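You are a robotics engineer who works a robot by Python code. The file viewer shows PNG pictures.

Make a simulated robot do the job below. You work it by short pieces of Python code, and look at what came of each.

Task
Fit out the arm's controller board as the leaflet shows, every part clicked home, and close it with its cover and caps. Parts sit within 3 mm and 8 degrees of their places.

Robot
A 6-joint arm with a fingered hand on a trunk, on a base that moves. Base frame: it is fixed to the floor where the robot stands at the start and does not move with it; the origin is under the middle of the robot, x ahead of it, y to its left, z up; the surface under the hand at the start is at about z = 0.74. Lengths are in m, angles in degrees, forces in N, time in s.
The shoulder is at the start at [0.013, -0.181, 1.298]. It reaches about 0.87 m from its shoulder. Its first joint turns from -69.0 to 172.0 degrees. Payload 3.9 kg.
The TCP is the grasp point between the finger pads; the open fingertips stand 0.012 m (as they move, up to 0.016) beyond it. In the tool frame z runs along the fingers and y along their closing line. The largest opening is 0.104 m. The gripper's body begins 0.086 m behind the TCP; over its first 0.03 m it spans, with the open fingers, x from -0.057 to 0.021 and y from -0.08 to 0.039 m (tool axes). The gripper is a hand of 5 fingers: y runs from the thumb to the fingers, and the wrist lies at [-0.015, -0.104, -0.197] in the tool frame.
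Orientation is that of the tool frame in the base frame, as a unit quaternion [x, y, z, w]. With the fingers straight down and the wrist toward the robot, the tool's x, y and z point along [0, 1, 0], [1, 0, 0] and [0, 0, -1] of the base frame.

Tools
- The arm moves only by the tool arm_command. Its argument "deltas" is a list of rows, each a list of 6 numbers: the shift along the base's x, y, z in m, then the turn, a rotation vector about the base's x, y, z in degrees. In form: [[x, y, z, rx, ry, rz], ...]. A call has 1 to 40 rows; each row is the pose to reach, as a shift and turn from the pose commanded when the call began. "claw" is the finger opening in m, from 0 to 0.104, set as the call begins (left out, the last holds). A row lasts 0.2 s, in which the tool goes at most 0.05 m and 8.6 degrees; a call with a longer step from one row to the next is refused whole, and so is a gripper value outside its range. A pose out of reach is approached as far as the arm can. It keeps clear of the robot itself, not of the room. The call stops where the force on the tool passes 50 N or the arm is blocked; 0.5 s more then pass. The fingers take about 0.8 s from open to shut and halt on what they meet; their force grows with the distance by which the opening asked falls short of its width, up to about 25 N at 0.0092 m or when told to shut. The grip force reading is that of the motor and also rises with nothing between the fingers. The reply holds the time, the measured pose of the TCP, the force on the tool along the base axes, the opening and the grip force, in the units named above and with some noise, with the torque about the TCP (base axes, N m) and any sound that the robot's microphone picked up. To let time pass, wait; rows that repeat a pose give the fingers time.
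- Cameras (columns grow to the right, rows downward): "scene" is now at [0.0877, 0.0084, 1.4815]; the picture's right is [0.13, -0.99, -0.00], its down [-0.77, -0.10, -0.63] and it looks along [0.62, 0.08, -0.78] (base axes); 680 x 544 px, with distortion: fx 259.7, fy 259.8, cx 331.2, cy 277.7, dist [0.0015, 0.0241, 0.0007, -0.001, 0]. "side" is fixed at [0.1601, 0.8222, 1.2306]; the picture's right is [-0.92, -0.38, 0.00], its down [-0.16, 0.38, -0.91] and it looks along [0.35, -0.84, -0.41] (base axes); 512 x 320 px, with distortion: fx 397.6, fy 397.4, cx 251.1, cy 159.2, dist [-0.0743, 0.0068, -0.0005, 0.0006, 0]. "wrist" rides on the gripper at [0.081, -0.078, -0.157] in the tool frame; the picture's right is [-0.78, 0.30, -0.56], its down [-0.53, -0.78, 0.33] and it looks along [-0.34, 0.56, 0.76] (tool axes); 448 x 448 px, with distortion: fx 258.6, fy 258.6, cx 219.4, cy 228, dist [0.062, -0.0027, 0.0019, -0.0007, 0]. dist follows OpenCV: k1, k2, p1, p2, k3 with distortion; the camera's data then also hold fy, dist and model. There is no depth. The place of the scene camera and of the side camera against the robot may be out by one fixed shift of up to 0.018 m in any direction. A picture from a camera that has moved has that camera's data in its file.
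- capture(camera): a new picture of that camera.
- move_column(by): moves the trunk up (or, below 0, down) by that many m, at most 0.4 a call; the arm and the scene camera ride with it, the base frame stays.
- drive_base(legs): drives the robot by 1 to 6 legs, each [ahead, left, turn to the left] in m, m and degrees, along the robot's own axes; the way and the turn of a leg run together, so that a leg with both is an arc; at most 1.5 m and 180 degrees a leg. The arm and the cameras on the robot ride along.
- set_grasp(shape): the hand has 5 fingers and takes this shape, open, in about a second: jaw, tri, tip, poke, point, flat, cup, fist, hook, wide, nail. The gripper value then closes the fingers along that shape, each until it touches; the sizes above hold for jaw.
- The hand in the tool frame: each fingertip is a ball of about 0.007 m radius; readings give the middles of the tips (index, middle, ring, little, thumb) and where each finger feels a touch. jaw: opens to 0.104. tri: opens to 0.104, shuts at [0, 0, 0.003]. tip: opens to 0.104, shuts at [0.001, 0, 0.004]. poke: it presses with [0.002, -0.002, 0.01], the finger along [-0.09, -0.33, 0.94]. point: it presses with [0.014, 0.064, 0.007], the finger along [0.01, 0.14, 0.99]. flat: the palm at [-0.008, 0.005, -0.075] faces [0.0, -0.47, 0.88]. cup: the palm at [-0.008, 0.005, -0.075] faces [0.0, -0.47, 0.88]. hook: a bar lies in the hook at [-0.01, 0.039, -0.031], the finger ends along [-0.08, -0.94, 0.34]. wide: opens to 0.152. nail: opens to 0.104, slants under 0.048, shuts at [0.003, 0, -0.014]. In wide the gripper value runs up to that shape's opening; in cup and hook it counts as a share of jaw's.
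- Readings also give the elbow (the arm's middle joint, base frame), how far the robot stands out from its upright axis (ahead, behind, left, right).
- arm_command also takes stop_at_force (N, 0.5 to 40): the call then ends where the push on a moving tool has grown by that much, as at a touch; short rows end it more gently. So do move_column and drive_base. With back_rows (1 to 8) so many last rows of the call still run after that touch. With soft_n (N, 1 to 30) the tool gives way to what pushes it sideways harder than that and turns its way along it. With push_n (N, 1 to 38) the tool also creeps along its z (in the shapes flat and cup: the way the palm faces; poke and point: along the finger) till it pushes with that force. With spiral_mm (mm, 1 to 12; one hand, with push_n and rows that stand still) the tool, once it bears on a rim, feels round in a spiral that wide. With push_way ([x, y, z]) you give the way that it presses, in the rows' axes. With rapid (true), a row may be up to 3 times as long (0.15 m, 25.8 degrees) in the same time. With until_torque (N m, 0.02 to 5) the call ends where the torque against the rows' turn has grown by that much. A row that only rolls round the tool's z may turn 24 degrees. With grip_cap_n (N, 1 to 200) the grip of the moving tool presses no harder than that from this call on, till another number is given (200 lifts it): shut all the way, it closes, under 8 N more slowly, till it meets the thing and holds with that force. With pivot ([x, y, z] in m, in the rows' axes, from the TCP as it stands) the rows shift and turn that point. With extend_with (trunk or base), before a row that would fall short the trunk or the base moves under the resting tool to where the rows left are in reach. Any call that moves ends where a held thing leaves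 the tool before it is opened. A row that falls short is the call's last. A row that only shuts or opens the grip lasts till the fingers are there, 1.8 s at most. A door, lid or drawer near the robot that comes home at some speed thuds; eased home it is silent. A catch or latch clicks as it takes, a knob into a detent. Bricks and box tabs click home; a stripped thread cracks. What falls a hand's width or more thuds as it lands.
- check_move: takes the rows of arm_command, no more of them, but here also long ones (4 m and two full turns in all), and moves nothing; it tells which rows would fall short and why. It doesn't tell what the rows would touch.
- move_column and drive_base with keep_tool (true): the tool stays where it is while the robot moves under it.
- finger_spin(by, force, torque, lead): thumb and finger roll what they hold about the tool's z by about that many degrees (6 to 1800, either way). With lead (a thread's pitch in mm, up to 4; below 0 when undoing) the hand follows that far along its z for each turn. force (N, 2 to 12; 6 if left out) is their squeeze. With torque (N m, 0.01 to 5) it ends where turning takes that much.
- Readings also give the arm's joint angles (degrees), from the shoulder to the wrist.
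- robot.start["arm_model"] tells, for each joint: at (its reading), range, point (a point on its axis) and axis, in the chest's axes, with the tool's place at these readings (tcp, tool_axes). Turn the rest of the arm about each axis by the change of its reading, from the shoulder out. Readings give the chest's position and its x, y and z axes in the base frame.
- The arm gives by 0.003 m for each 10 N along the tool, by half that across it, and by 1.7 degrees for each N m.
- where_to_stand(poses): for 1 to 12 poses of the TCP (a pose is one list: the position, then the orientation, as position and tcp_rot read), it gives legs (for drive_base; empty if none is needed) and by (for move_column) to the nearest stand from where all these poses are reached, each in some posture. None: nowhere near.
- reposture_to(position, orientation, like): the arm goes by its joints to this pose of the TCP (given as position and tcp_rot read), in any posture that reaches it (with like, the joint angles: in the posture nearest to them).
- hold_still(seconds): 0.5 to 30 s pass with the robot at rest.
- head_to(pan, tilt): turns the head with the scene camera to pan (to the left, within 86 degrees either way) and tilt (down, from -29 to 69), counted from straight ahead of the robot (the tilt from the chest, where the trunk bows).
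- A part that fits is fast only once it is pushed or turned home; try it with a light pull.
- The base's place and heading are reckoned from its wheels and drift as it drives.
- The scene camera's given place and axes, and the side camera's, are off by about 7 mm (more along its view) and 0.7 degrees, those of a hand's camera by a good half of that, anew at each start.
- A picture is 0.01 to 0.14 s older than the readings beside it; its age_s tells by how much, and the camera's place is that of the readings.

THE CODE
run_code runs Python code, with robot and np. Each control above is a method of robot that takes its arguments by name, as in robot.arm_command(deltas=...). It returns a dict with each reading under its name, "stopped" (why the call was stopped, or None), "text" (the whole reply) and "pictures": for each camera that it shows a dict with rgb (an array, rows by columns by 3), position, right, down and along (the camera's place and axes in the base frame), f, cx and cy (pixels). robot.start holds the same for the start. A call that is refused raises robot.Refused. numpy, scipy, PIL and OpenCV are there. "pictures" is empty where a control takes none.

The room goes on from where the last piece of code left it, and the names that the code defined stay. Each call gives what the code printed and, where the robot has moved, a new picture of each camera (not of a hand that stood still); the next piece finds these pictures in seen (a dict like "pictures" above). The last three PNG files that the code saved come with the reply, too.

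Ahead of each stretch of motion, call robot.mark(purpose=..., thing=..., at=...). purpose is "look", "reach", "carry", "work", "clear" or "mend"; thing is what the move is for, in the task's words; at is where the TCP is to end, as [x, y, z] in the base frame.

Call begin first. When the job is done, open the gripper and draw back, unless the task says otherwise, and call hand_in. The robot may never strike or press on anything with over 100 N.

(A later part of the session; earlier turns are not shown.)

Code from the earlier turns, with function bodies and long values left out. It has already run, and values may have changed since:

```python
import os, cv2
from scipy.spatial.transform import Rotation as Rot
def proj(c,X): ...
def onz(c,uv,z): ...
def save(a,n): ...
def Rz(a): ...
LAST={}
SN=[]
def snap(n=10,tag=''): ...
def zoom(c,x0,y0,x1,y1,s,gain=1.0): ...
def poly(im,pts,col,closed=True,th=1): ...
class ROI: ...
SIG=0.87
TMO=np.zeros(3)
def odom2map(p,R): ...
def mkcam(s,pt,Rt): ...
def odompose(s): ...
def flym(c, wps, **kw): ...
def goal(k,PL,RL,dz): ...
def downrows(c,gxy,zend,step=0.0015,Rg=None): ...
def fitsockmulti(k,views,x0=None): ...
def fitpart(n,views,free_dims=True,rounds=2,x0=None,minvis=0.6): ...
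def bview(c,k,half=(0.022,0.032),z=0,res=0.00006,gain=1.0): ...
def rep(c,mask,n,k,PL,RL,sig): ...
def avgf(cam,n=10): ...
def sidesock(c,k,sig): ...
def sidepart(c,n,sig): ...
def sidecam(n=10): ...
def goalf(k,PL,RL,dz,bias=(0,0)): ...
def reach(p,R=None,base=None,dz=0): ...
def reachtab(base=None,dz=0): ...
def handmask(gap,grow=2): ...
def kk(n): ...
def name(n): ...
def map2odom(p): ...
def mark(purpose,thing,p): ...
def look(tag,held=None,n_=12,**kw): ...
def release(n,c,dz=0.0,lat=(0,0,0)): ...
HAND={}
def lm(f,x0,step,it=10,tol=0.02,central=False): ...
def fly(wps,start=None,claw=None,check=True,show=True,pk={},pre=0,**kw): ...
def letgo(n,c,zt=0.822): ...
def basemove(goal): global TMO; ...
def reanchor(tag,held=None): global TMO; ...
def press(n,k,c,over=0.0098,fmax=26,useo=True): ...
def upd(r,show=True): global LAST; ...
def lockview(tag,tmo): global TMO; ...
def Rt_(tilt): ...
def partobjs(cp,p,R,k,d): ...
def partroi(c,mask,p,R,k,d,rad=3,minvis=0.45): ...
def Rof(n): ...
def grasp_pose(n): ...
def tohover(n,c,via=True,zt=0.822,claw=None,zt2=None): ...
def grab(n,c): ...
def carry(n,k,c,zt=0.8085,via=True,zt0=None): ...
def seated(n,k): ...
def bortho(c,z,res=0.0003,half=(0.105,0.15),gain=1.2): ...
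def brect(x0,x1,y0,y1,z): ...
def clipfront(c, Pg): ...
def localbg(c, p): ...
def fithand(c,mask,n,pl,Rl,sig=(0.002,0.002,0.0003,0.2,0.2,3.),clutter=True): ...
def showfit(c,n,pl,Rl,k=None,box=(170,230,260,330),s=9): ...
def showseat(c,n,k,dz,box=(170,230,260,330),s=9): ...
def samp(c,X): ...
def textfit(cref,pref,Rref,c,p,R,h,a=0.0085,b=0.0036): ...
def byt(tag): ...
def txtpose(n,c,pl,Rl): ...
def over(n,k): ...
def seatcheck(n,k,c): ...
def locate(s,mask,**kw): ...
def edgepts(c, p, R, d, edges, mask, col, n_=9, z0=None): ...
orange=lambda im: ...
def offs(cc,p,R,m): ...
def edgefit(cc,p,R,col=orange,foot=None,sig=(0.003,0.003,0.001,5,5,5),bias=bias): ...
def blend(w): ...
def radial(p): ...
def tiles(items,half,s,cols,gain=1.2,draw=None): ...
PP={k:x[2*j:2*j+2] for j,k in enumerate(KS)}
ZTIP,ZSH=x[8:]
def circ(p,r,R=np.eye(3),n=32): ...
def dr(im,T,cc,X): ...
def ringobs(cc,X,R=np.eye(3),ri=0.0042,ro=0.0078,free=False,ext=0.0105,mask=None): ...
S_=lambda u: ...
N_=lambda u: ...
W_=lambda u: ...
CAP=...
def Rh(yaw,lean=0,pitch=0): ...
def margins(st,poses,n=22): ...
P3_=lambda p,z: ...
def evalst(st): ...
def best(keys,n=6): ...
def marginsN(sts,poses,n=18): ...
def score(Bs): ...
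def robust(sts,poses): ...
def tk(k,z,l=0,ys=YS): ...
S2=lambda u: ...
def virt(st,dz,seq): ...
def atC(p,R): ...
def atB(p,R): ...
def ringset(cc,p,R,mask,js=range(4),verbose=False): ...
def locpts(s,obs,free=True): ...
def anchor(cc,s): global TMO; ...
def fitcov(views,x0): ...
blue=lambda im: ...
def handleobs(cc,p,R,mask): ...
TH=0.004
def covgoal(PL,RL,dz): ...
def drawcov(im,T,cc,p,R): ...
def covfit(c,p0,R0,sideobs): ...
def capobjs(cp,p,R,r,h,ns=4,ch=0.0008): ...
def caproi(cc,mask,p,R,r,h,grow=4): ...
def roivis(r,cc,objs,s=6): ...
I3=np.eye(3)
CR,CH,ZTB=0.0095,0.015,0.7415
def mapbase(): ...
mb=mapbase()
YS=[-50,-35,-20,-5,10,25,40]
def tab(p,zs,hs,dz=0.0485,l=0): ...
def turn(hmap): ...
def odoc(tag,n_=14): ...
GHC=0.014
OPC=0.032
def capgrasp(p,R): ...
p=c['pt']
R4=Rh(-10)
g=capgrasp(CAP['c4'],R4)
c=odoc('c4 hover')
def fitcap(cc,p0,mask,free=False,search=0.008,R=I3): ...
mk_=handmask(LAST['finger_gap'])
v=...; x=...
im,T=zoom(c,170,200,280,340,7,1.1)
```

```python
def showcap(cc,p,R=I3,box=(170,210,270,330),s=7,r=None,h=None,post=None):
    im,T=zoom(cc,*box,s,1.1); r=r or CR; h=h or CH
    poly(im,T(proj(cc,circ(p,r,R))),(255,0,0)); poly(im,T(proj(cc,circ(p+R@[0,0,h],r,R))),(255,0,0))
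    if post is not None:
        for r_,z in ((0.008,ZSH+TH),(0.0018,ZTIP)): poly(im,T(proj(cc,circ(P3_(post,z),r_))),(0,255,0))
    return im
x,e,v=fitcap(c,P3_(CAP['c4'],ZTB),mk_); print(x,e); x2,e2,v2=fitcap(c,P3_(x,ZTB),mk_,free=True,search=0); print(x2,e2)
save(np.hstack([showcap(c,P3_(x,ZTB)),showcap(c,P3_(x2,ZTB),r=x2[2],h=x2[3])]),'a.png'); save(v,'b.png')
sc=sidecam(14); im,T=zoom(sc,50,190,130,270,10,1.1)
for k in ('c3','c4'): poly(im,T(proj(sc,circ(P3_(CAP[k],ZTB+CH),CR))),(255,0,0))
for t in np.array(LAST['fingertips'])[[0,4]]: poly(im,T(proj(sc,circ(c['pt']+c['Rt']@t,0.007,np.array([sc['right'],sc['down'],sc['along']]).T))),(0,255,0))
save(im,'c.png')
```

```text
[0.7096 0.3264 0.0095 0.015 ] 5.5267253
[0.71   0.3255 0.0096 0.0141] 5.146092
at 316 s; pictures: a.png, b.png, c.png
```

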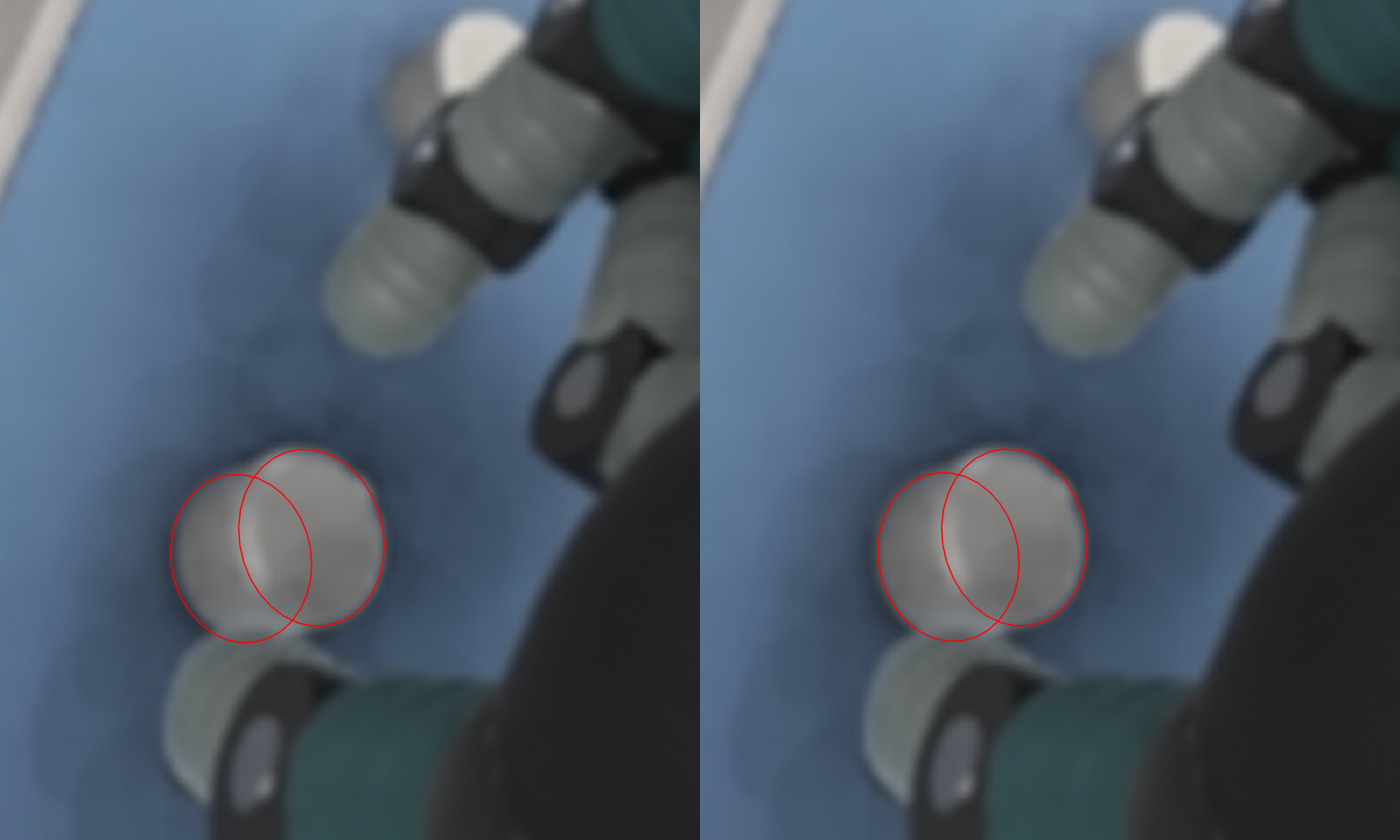

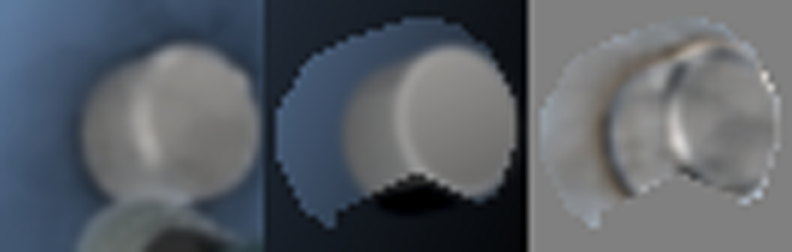

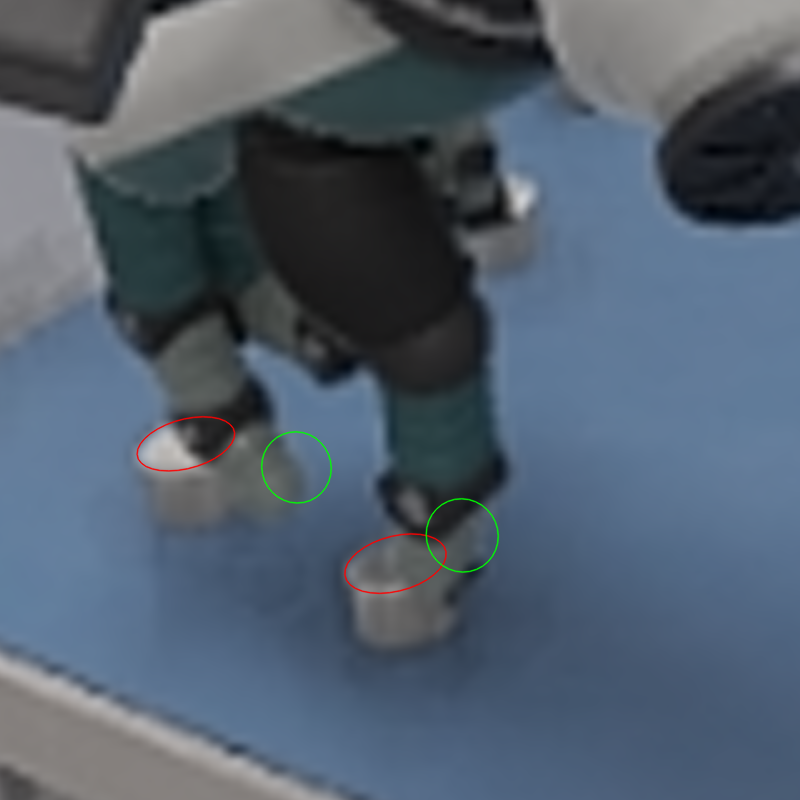

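```python
CR,CH=0.0096,0.0145
def rotTMO(delta):
    global TMO
    b=mapbase(); Q=Rz(delta); t_=Q@np.array([TMO[0]-b[0],TMO[1]-b[1],0])+[b[0],b[1],0]; TMO=np.array([t_[0],t_[1],TMO[2]+delta])
def turn(hmap):
    h0=LAST['robot x, y, heading'][2]; a=float(hmap-mapbase()[2]); r=upd(robot.drive_base(legs=[[0.,0.,a]])); rotTMO(0.037*(r['robot x, y, heading'][2]-h0)); print(' base (map)',np.round(mapbase(),3)); return r
def recam(cc): 
    q=mkcam(cc,*odom2map(*odompose(cc))); return q
def capgrab(k,c,R,search=0.008):
    x,e,v=fitcap(c,P3_(CAP[k],ZTB),handmask(LAST['finger_gap']),search=search); print(' cap at',np.round(x[:2],4),'vs map',np.round((x[:2]-CAP[k])*1000,1),round(e,1))
    if e>8: raise RuntimeError('bad fit')
    g=capgrasp(x,R); mark('reach','cap',g); dl=np.linalg.norm((g-c['pt'])[:2])
    w=([(P3_(g,c['pt'][2]-0.005),R)] if dl>0.003 else [])+[(g,R)]
    r=flym(c,w,pk=dict(v0=0.005,acc=0.001,v1=0.003,vmax=0.005,rnd=0.003),stop_at_force=3.5)
    if r['stopped'] or abs(r['force'][2])>3: raise RuntimeError('touched')
    c1=odoc(k+' at'); x1,e,v=fitcap(c1,P3_(x,ZTB),handmask(LAST['finger_gap']),search=0); pl=c1['Rt'].T@(P3_(x1,ZTB)+[0,0,GHC-0.0035]-c1['pt']); print(' cap between tips',np.round(pl*1000,1),round(e,1))
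    if abs(pl[0])>0.0025 or abs(pl[1])>0.004: raise RuntimeError('off centre')
    r=upd(robot.arm_command(deltas=[[0.]*6],claw=0.0)); print(r['fingertips'][0],r['fingertips'][4])
    c2=odoc(k+' closed'); x2,e,v=fitcap(c2,P3_(x1,ZTB),handmask(LAST['finger_gap']),search=0)
    HAND.update(n=k,pl=c2['Rt'].T@(P3_(x2,ZTB)-c2['pt']),Rl=c2['Rt'].T,ref=c2); print(' moved by closing',np.round((x2-x1)[:2]*1000,1),'in hand',np.round(HAND['pl']*1000,1),round(e,1))
    save(showcap(c2,P3_(x2,ZTB)),'a.png'); save(v,'b.png'); return c2
rotTMO(0.037*22.7); c=recam(c); print(c['pt'],mapbase())
c=capgrab('c4',c,R4,search=0.004)
```

```text
[0.7107 0.3372 0.7714] [ 0.0216  0.2739 47.6863]
 cap at [0.7099 0.3288] vs map [ 0.9 -7.2] 5.5
t 317.3 [0.7073, 0.3429, 0.7596] F [-0.8, 0.5, -0.4] gap 0.031 0.0
 cap between tips [-3.1  1.9  8.3] 9.7
Traceback (most recent call last):
  File "code173", line 23, in <module>
    c=capgrab('c4',c,R4,search=0.004)
  File "code173", line 17, in capgrab
    if abs(pl[0])>0.0025 or abs(pl[1])>0.004: raise RuntimeError('off centre')
                                              ^^^^^^^^^^^^^^^^^^^^^^^^^^^^^^^^
RuntimeError: off centre
at 317 s; pictures: scene, wrist, side
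```

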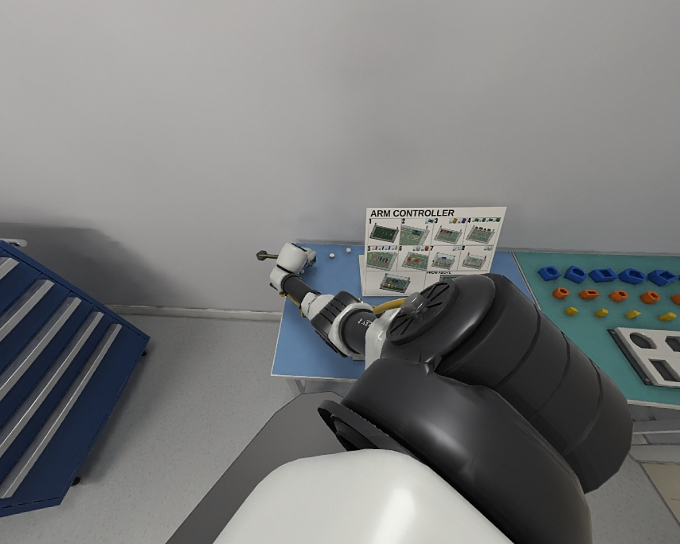

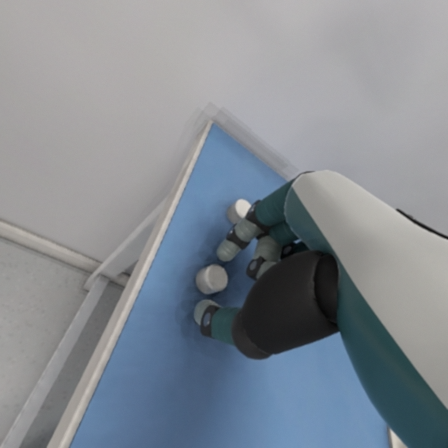

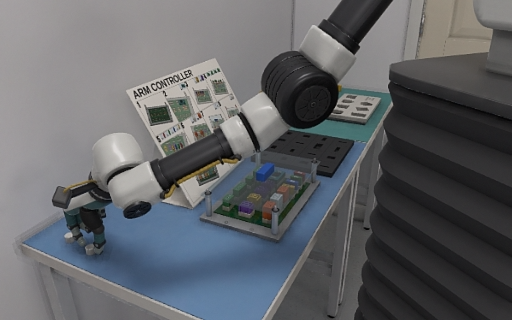

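```python
del recam
s=SN[-1]; c=mkcam(s,*odom2map(*odompose(s))); print(c['pt'])
x,e,v=fitcap(c,P3_(CAP['c4'],ZTB),handmask(LAST['finger_gap']),search=0.008); print(x,e); save(showcap(c,P3_(x,ZTB)),'c.png')
c=capgrab('c4',c,R4,search=0.008)
```

```text
[0.707  0.3382 0.7603]
[0.7095 0.3363 0.0096 0.0145] 6.244279
 cap at [0.7095 0.3363] vs map [0.5 0.3] 6.2
t 318.2 [0.7095, 0.3394, 0.7541] F [-0.4, 0.5, 0.5] gap 0.031 0.1
 cap between tips [ 0.7 -0.8  2.6] 6.6
t 319.7 [0.7095, 0.3392, 0.7543] F [-0.7, -0.4, 0.0] gap 0.0121 25.0 mean force: [0.03, -0.28, 0.03] touch: [[0.0015, 0.01, 0.0035], -, -, -, [0.0013, -0.0085, 0.0027]]
[-0.0008, 0.0141, 0.0044] [0.0008, -0.0128, 0.0024]
 moved by closing [2.8 1.1] in hand [ 2.5  1.7 13.4] 5.5
at 320 s; pictures: scene, wrist, side, c.png, a.png, b.png
```

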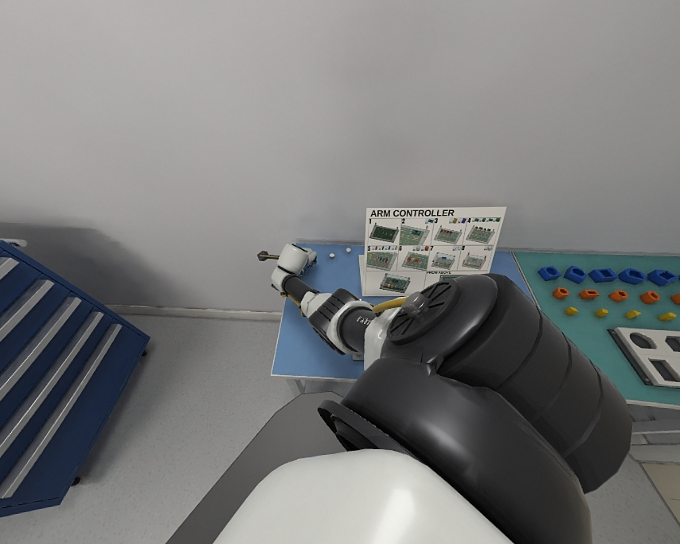

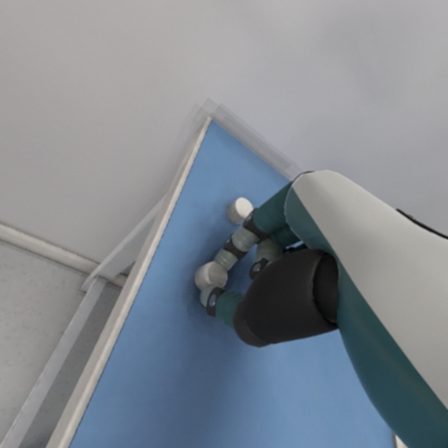

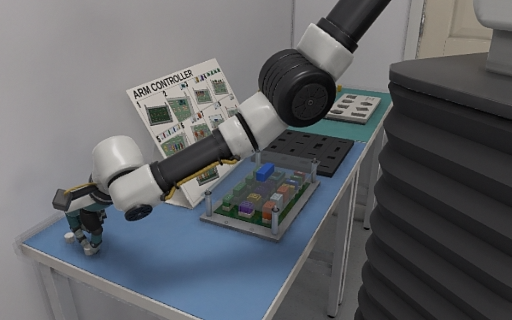

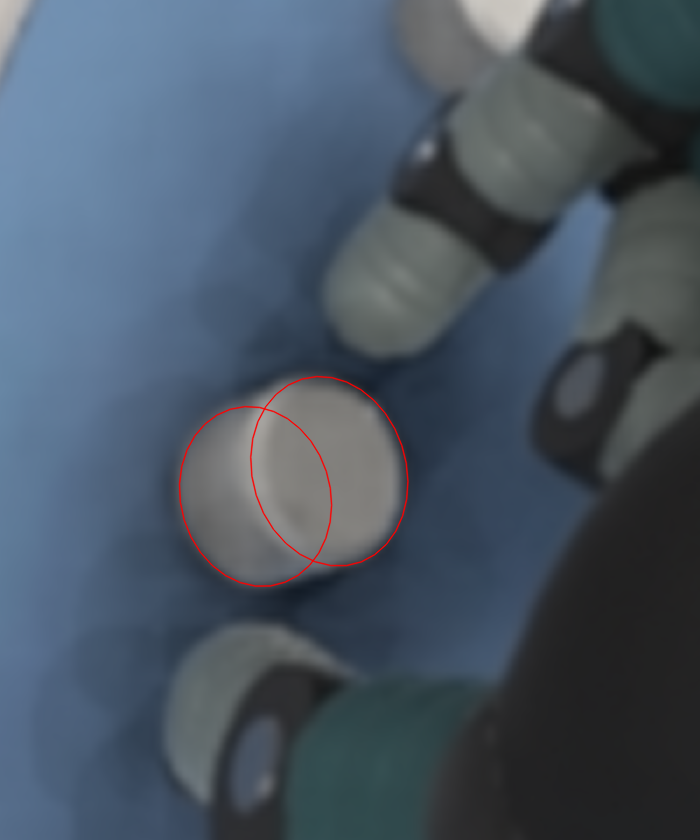

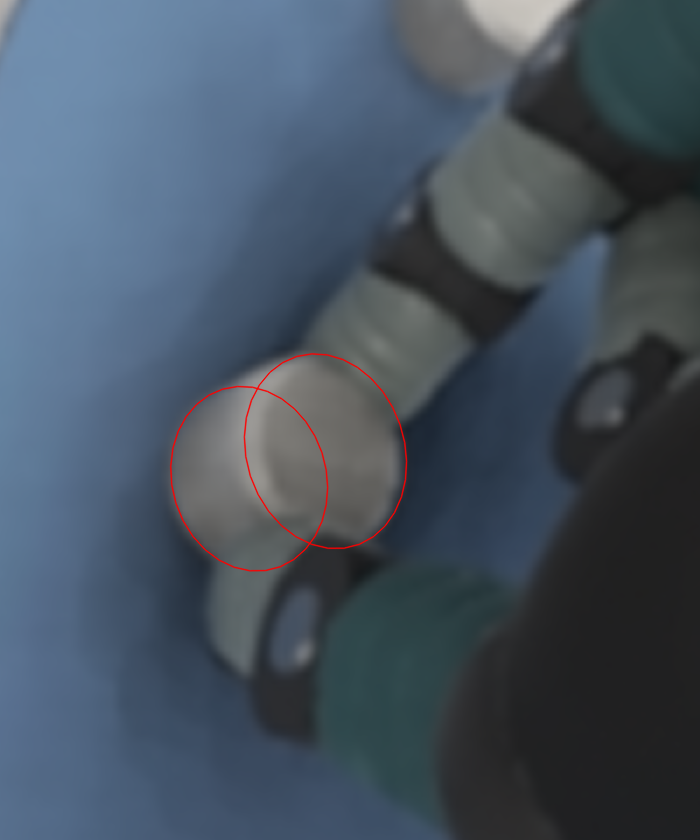

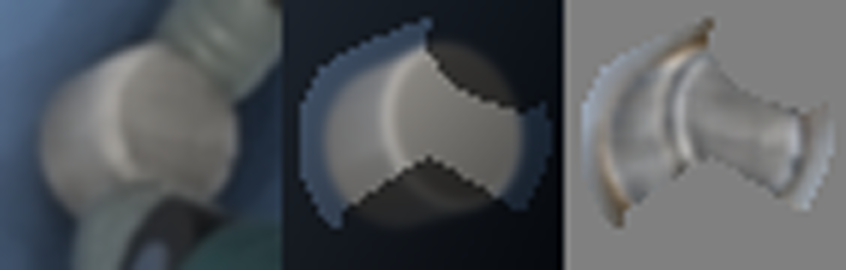

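```python
def capgoal(k,R,pl,zb,off=(0,0)): return P3_(PP[k]+off,zb)-R@pl
def level(R,Rl):
    a=R@Rl[:,2]; ax=np.cross(a,[0,0,1.]); return Rot.from_rotvec(ax).as_matrix()@R
HZ=0.016; ZCS=ZSH+TH
RN=level(Rh(-14),HAND['Rl']); gh=capgoal('NL',RN,HAND['pl'],ZTIP+HZ); mark('carry','cap',capgoal('NL',RN,HAND['pl'],ZCS)); p=c['pt']
w=[(P3_(p,0.79),c['Rt']),([0.52,0.238,0.855],RN),(gh+[0,0,0.006],RN),(gh,RN)]
flym(c,w,pk=dict(v0=0.006,v1=0.004))
def caplook(tag):
    s=snap(16,tag); c0_=mkcam(s,*odom2map(*odompose(s))); mk=handmask(LAST['finger_gap'],3)
    cc=locate(s,mk,free=True,scene=False); return s,cc
s,c=caplook('NL over'); print(LAST['fingertips'][0],LAST['fingertips'][4])
save(showcap(c,c['pt']+c['Rt']@HAND['pl'],c['Rt']@HAND['Rl'],box=(150,220,270,350),s=8,post=PP['NL']),'a.png')
```

```text
t 322.8 [0.4089, 0.1714, 0.8531] F [0.0, -0.9, -0.7] gap 0.0 7.4 heard: thud stopped in row 14: the held thing left the tool; the commanded pose is now the measured one
t 322.8 [0.4089, 0.1714, 0.8531] F [0.0, -0.9, -0.7] gap 0.0 7.4 heard: thud stopped in row 14: the held thing left the tool; the commanded pose is now the measured one
Traceback (most recent call last):
  File "code175", line 7, in <module>
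    flym(c,w,pk=dict(v0=0.006,v1=0.004))
    ~~~~^^^^^^^^^^^^^^^^^^^^^^^^^^^^^^^^
  File "code49", line 6, in flym
    Q=Rz(-TMO[2]); return fly([(Q@np.asarray(p,float),Q@R) for p,R in wps],start=(Q@c['pt'],Q@c['Rt']),**kw)
                          ~~~^^^^^^^^^^^^^^^^^^^^^^^^^^^^^^^^^^^^^^^^^^^^^^^^^^^^^^^^^^^^^^^^^^^^^^^^^^^^^^^
  File "code70", line 10, in fly
    if r['stopped'] and 'stop_at_force' not in kw: upd(r); raise RuntimeError('stopped')
                                                           ^^^^^^^^^^^^^^^^^^^^^^^^^^^^^
RuntimeError: stopped
at 323 s; pictures: scene, wrist, side
```

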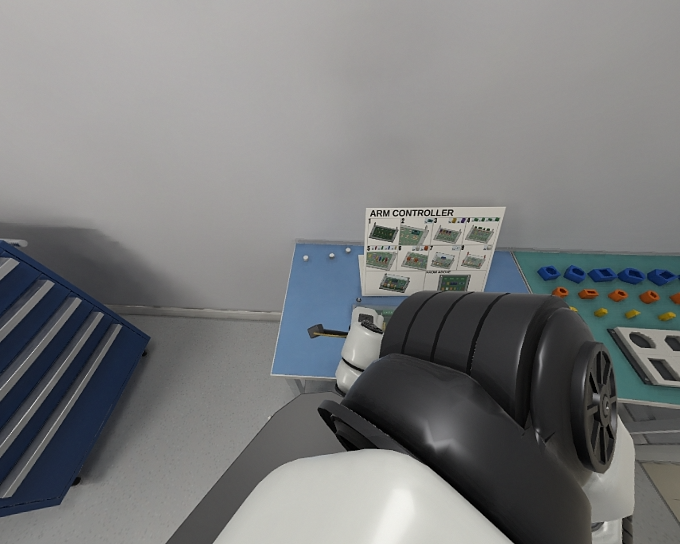

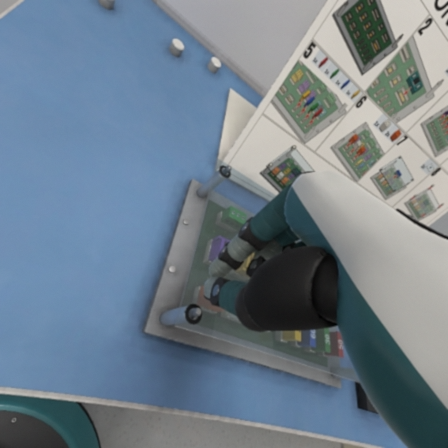

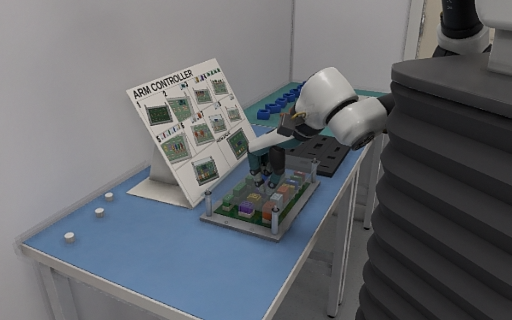

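```python
print(LAST['text'])
sn=avgf('scene',12); save(zoom(sn,0,230,400,544,4,1.2)[0],'a.png')
s=snap(10,'lost'); cw=mkcam(s,*odom2map(*odompose(s))); save(zoom(cw,0,0,448,448,3,1.1)[0],'b.png')
sc=sidecam(10); save(zoom(sc,0,120,512,320,3,1.2)[0],'c.png')
```

```text
t: 322.8
position: [0.4089, 0.1714, 0.8531]
tcp_rot: [0.785, 0.619, 0.001, 0.0]
force: [0.0, -0.9, -0.7]
wrist_torque: [0.0, -0.02, 0.01]
finger_gap: 0.0
gripper_force: 7.4
shape: tip
fingertips: [[0.0014, 0.0076, 0.0049], [-0.009, -0.0042, -0.0473], [-0.0246, -0.0076, -0.0551], [-0.0361, -0.0086, -0.0621], [0.0004, -0.0065, 0.0033]]
joint angles: [-42.1, 10.7, 0.0, 125.1, -28.5, -70.9, 76.8]
elbow: [0.0819, -0.032, 1.0848]
joints allow a turn about the tool's z of: [60.0, -60.0]
trunk travel left (down, up): [-0.449, 0.008]
robot x, y, heading: [0.0225, 0.2719, 48.2]
stands out: [0.284, 0.302, 0.292, 0.404]
chest position: [0.0074, 0.2419, 1.3446]
chest axes: [[0.6641, 0.7477, 0.0002], [-0.7477, 0.6641, 0.003], [0.0021, -0.0021, 1.0]]
head pan, tilt: [-50.0, 54.1]
heard: thud
stopped in row 14: the held thing left the tool; the commanded pose is now the measured one
at 326 s; pictures: a.png, b.png, c.png
```

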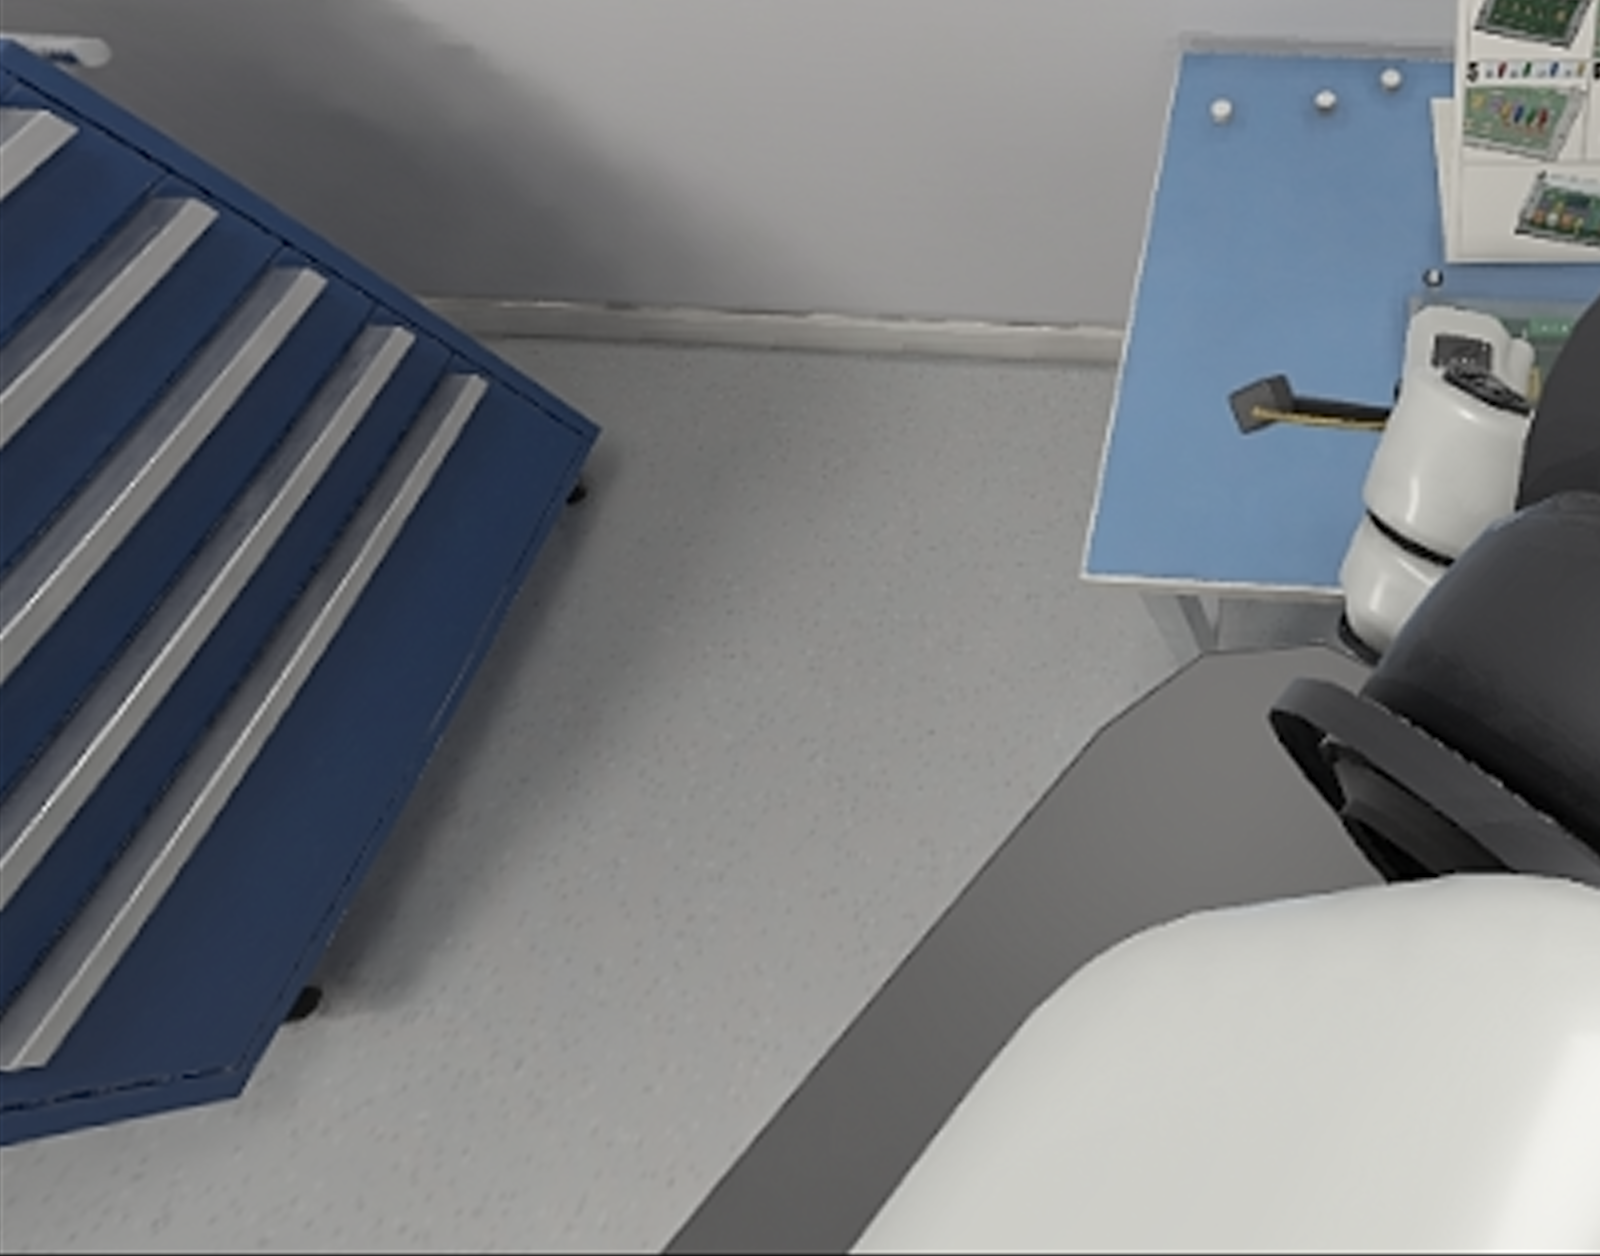

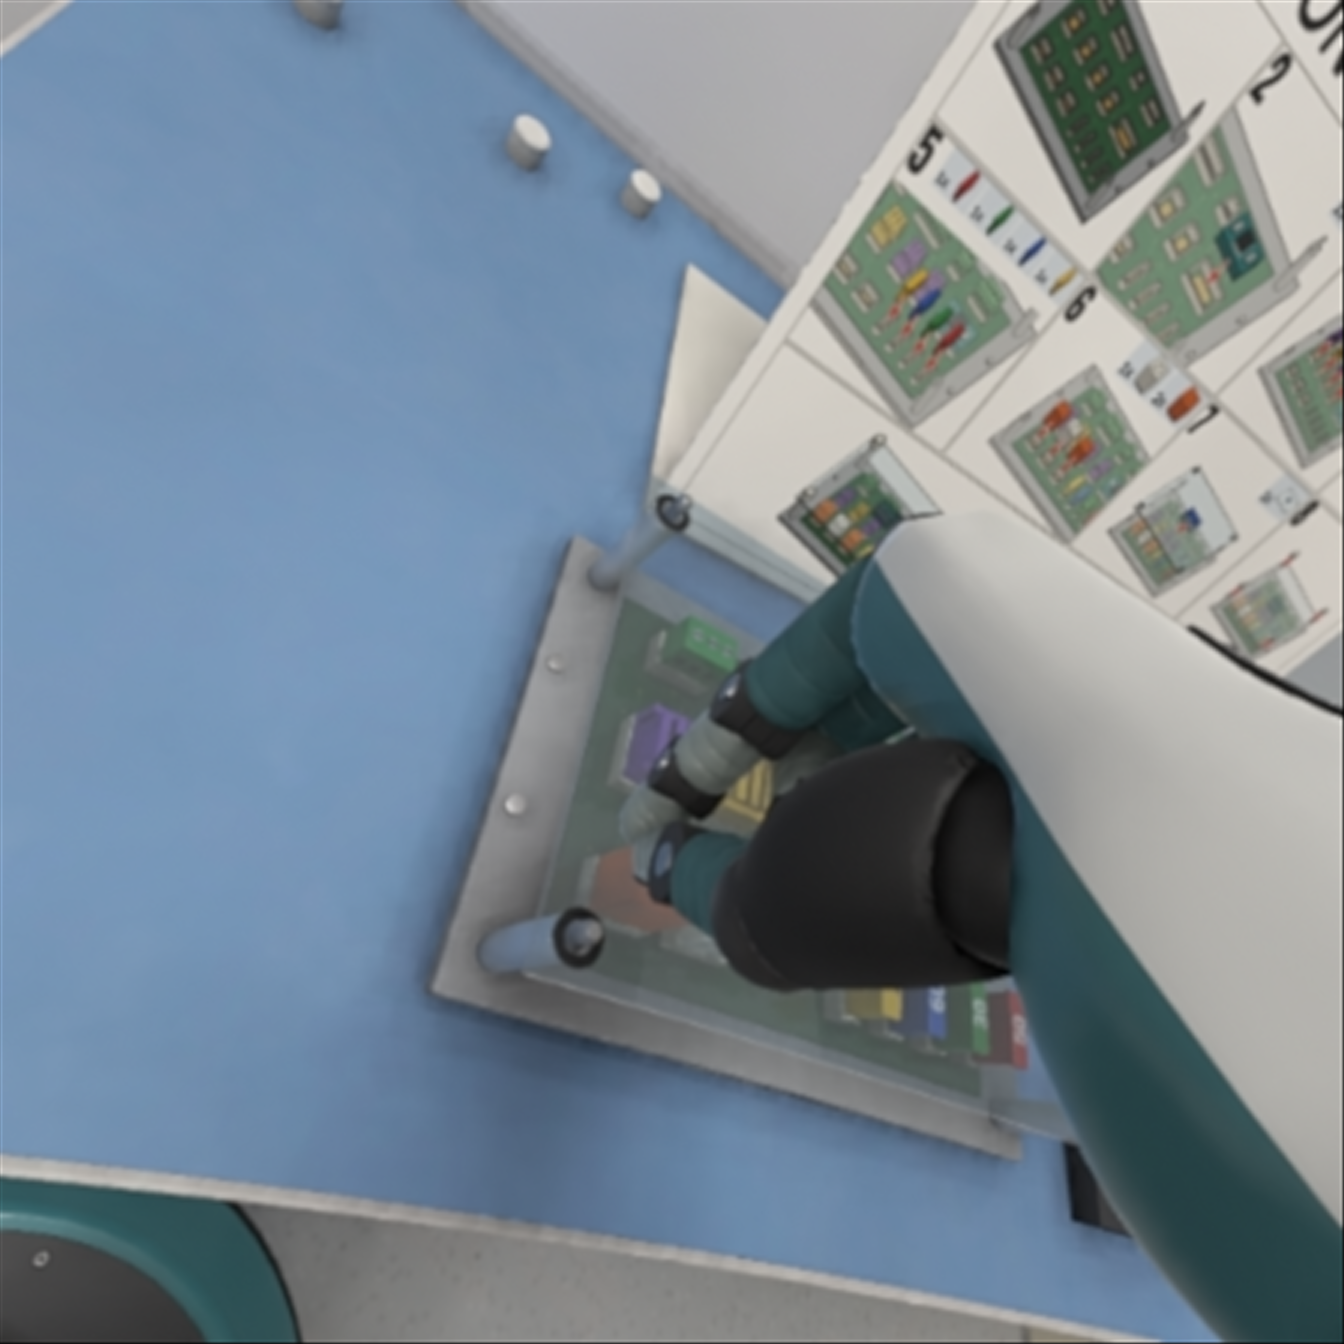

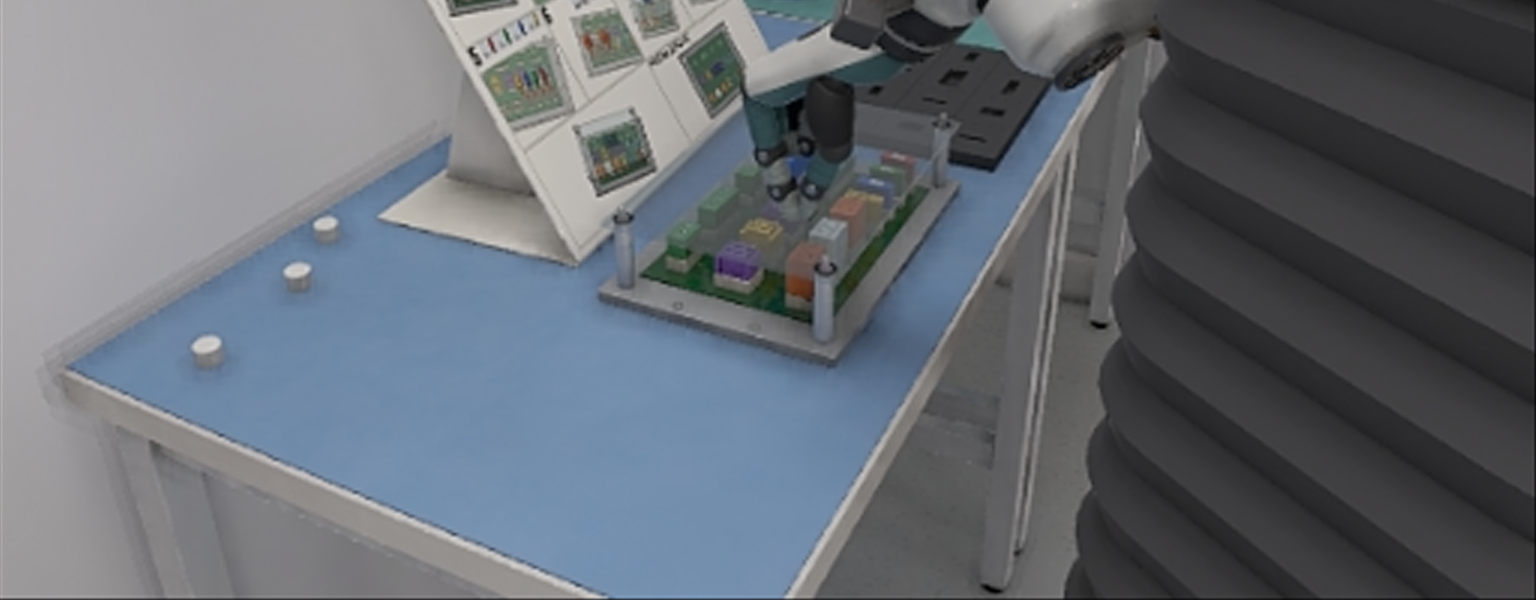

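```python
s=snap(30,'lost2'); cw=mkcam(s,*odom2map(*odompose(s)))
a=zoom(cw,0,395,50,445,16,1.3)[0]; b_=zoom(SN[-2],0,395,50,445,16,1.3)[0]; c_=zoom(dict(rgb=LAST['pictures']['wrist']['rgb']) if LAST['pictures'] else seen['wrist'],0,395,50,445,16,1.3)[0]
save(np.hstack([c_,a]),'a.png')
for z in (0.0,0.1,0.2,0.25,0.3,0.35): X=onz(cw,np.array([13.8,419.3]),z); print(z,np.round(X,3),'px per 19 mm',round(np.linalg.norm(proj(cw,X+[0.0095,0,0])-proj(cw,X-[0.0095,0,0])),1),round(np.linalg.norm(proj(cw,X+[0,0.0095,0])-proj(cw,X-[0,0.0095,0])),1),'r from base',round(np.linalg.norm(X[:2]-mapbase()[:2]),3))
for z in (0.1,0.15,0.2,0.25,0.3): print(z,[round(np.linalg.norm(onz(cw,np.array(u)/3.,z)[:2]-mapbase()[:2]),3) for u in ((230,1205),(270,1270),(292,1340),(0,1232),(120,1262),(205,1340))])
ims=[zoom(byt(t),0,380,130,448,6,1.3)[0] for t in ('fusY hover','fusY closed','fusR over')]; save(np.vstack(ims),'b.png')
```

```text
0.0 [0.196 0.212 0.   ] px per 19 mm 10.3 9.1 r from base 0.186
0.1 [0.212 0.217 0.1  ] px per 19 mm 11.4 10.1 r from base 0.199
0.2 [0.228 0.222 0.2  ] px per 19 mm 12.9 11.4 r from base 0.213
0.25 [0.236 0.224 0.25 ] px per 19 mm 13.7 12.1 r from base 0.22
0.3 [0.244 0.227 0.3  ] px per 19 mm 14.7 13.0 r from base 0.227
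0.35 [0.252 0.229 0.35 ] px per 19 mm 15.8 14.0 r from base 0.235
0.1 [np.float64(0.285), np.float64(0.287), np.float64(0.291), np.float64(0.209), np.float64(0.216), np.float64(0.234)]
0.15 [np.float64(0.284), np.float64(0.284), np.float64(0.284), np.float64(0.216), np.float64(0.221), np.float64(0.232)]
0.2 [np.float64(0.284), np.float64(0.281), np.float64(0.279), np.float64(0.223), np.float64(0.226), np.float64(0.232)]
0.25 [np.float64(0.284), np.float64(0.279), np.float64(0.274), np.float64(0.23), np.float64(0.231), np.float64(0.233)]
0.3 [np.float64(0.284), np.float64(0.277), np.float64(0.27), np.float64(0.236), np.float64(0.236), np.float64(0.234)]
at 326 s; pictures: a.png, b.png
```

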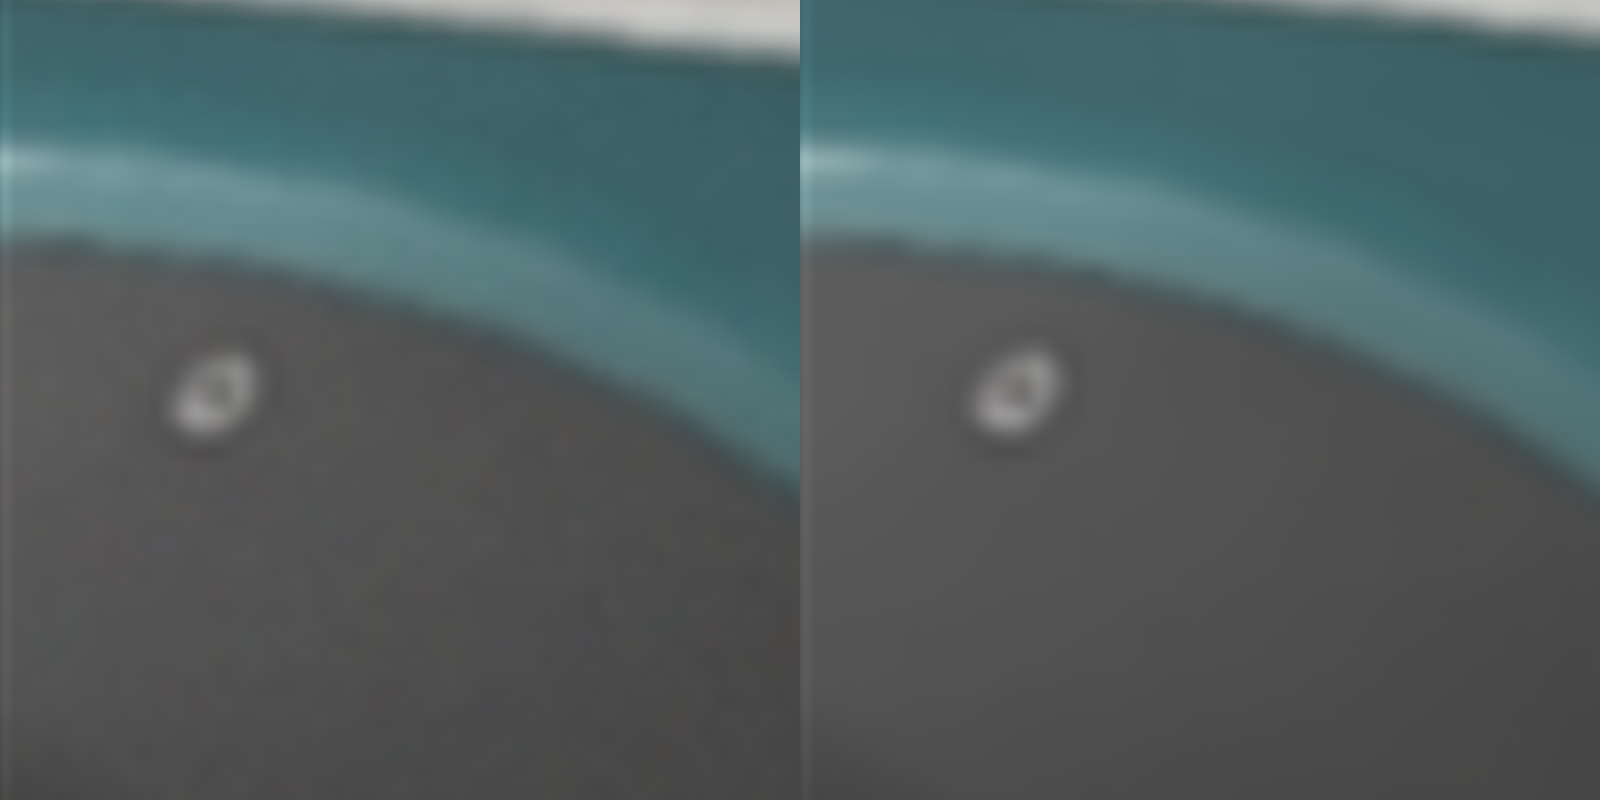

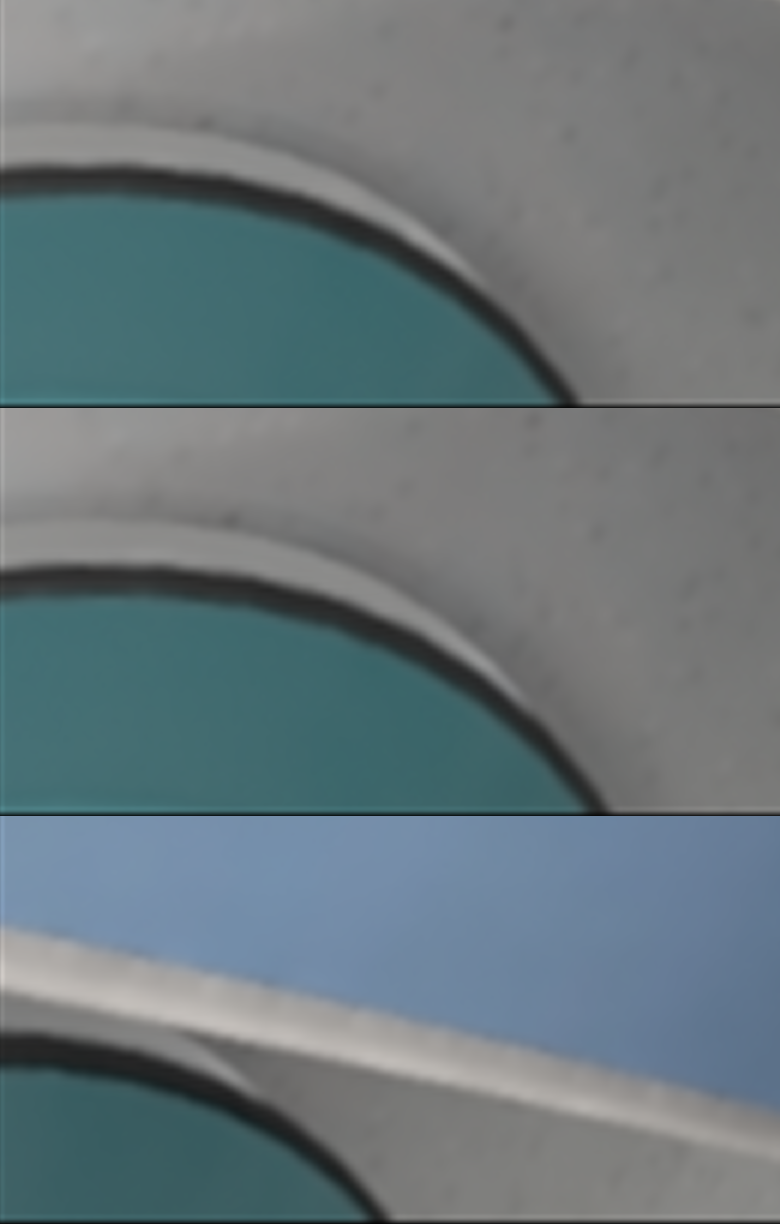

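```python
sn2=avgf('scene',30); sc2=avgf('side',20)
print(list(seen),list(LAST['pictures']))
out=[]
for nm,new in (('scene',sn2),('side',sc2),('wrist',cw)):
    old=(LAST['pictures'] or seen)[nm]['rgb'].astype(np.float32); a=cv2.GaussianBlur(old.mean(2),(0,0),0.8); b_=cv2.GaussianBlur(new['f32'].mean(2),(0,0),0.8); d_=a-b_*np.median(a/np.maximum(b_,1))
    out.append(np.clip(128+6*d_,0,255).astype(np.uint8)); print(nm,d_.max(),np.unravel_index(d_.argmax(),d_.shape),d_.min(),np.unravel_index(d_.argmin(),d_.shape))
save(cv2.resize(np.dstack([out[0]]*3),None,fx=2,fy=2),'a.png'); save(cv2.resize(np.dstack([out[1]]*3),None,fx=2,fy=2),'b.png')
save(zoom(sn2,0,0,680,544,2.4,1.3)[0],'c.png')
```

```text
['scene', 'wrist', 'side'] []
scene 58.62944 (np.int64(524), np.int64(603)) -64.68668 (np.int64(541), np.int64(622))
side 47.762062 (np.int64(182), np.int64(265)) -45.247757 (np.int64(170), np.int64(250))
wrist 96.698265 (np.int64(0), np.int64(447)) -79.60438 (np.int64(261), np.int64(252))
at 326 s; pictures: a.png, b.png, c.png
```

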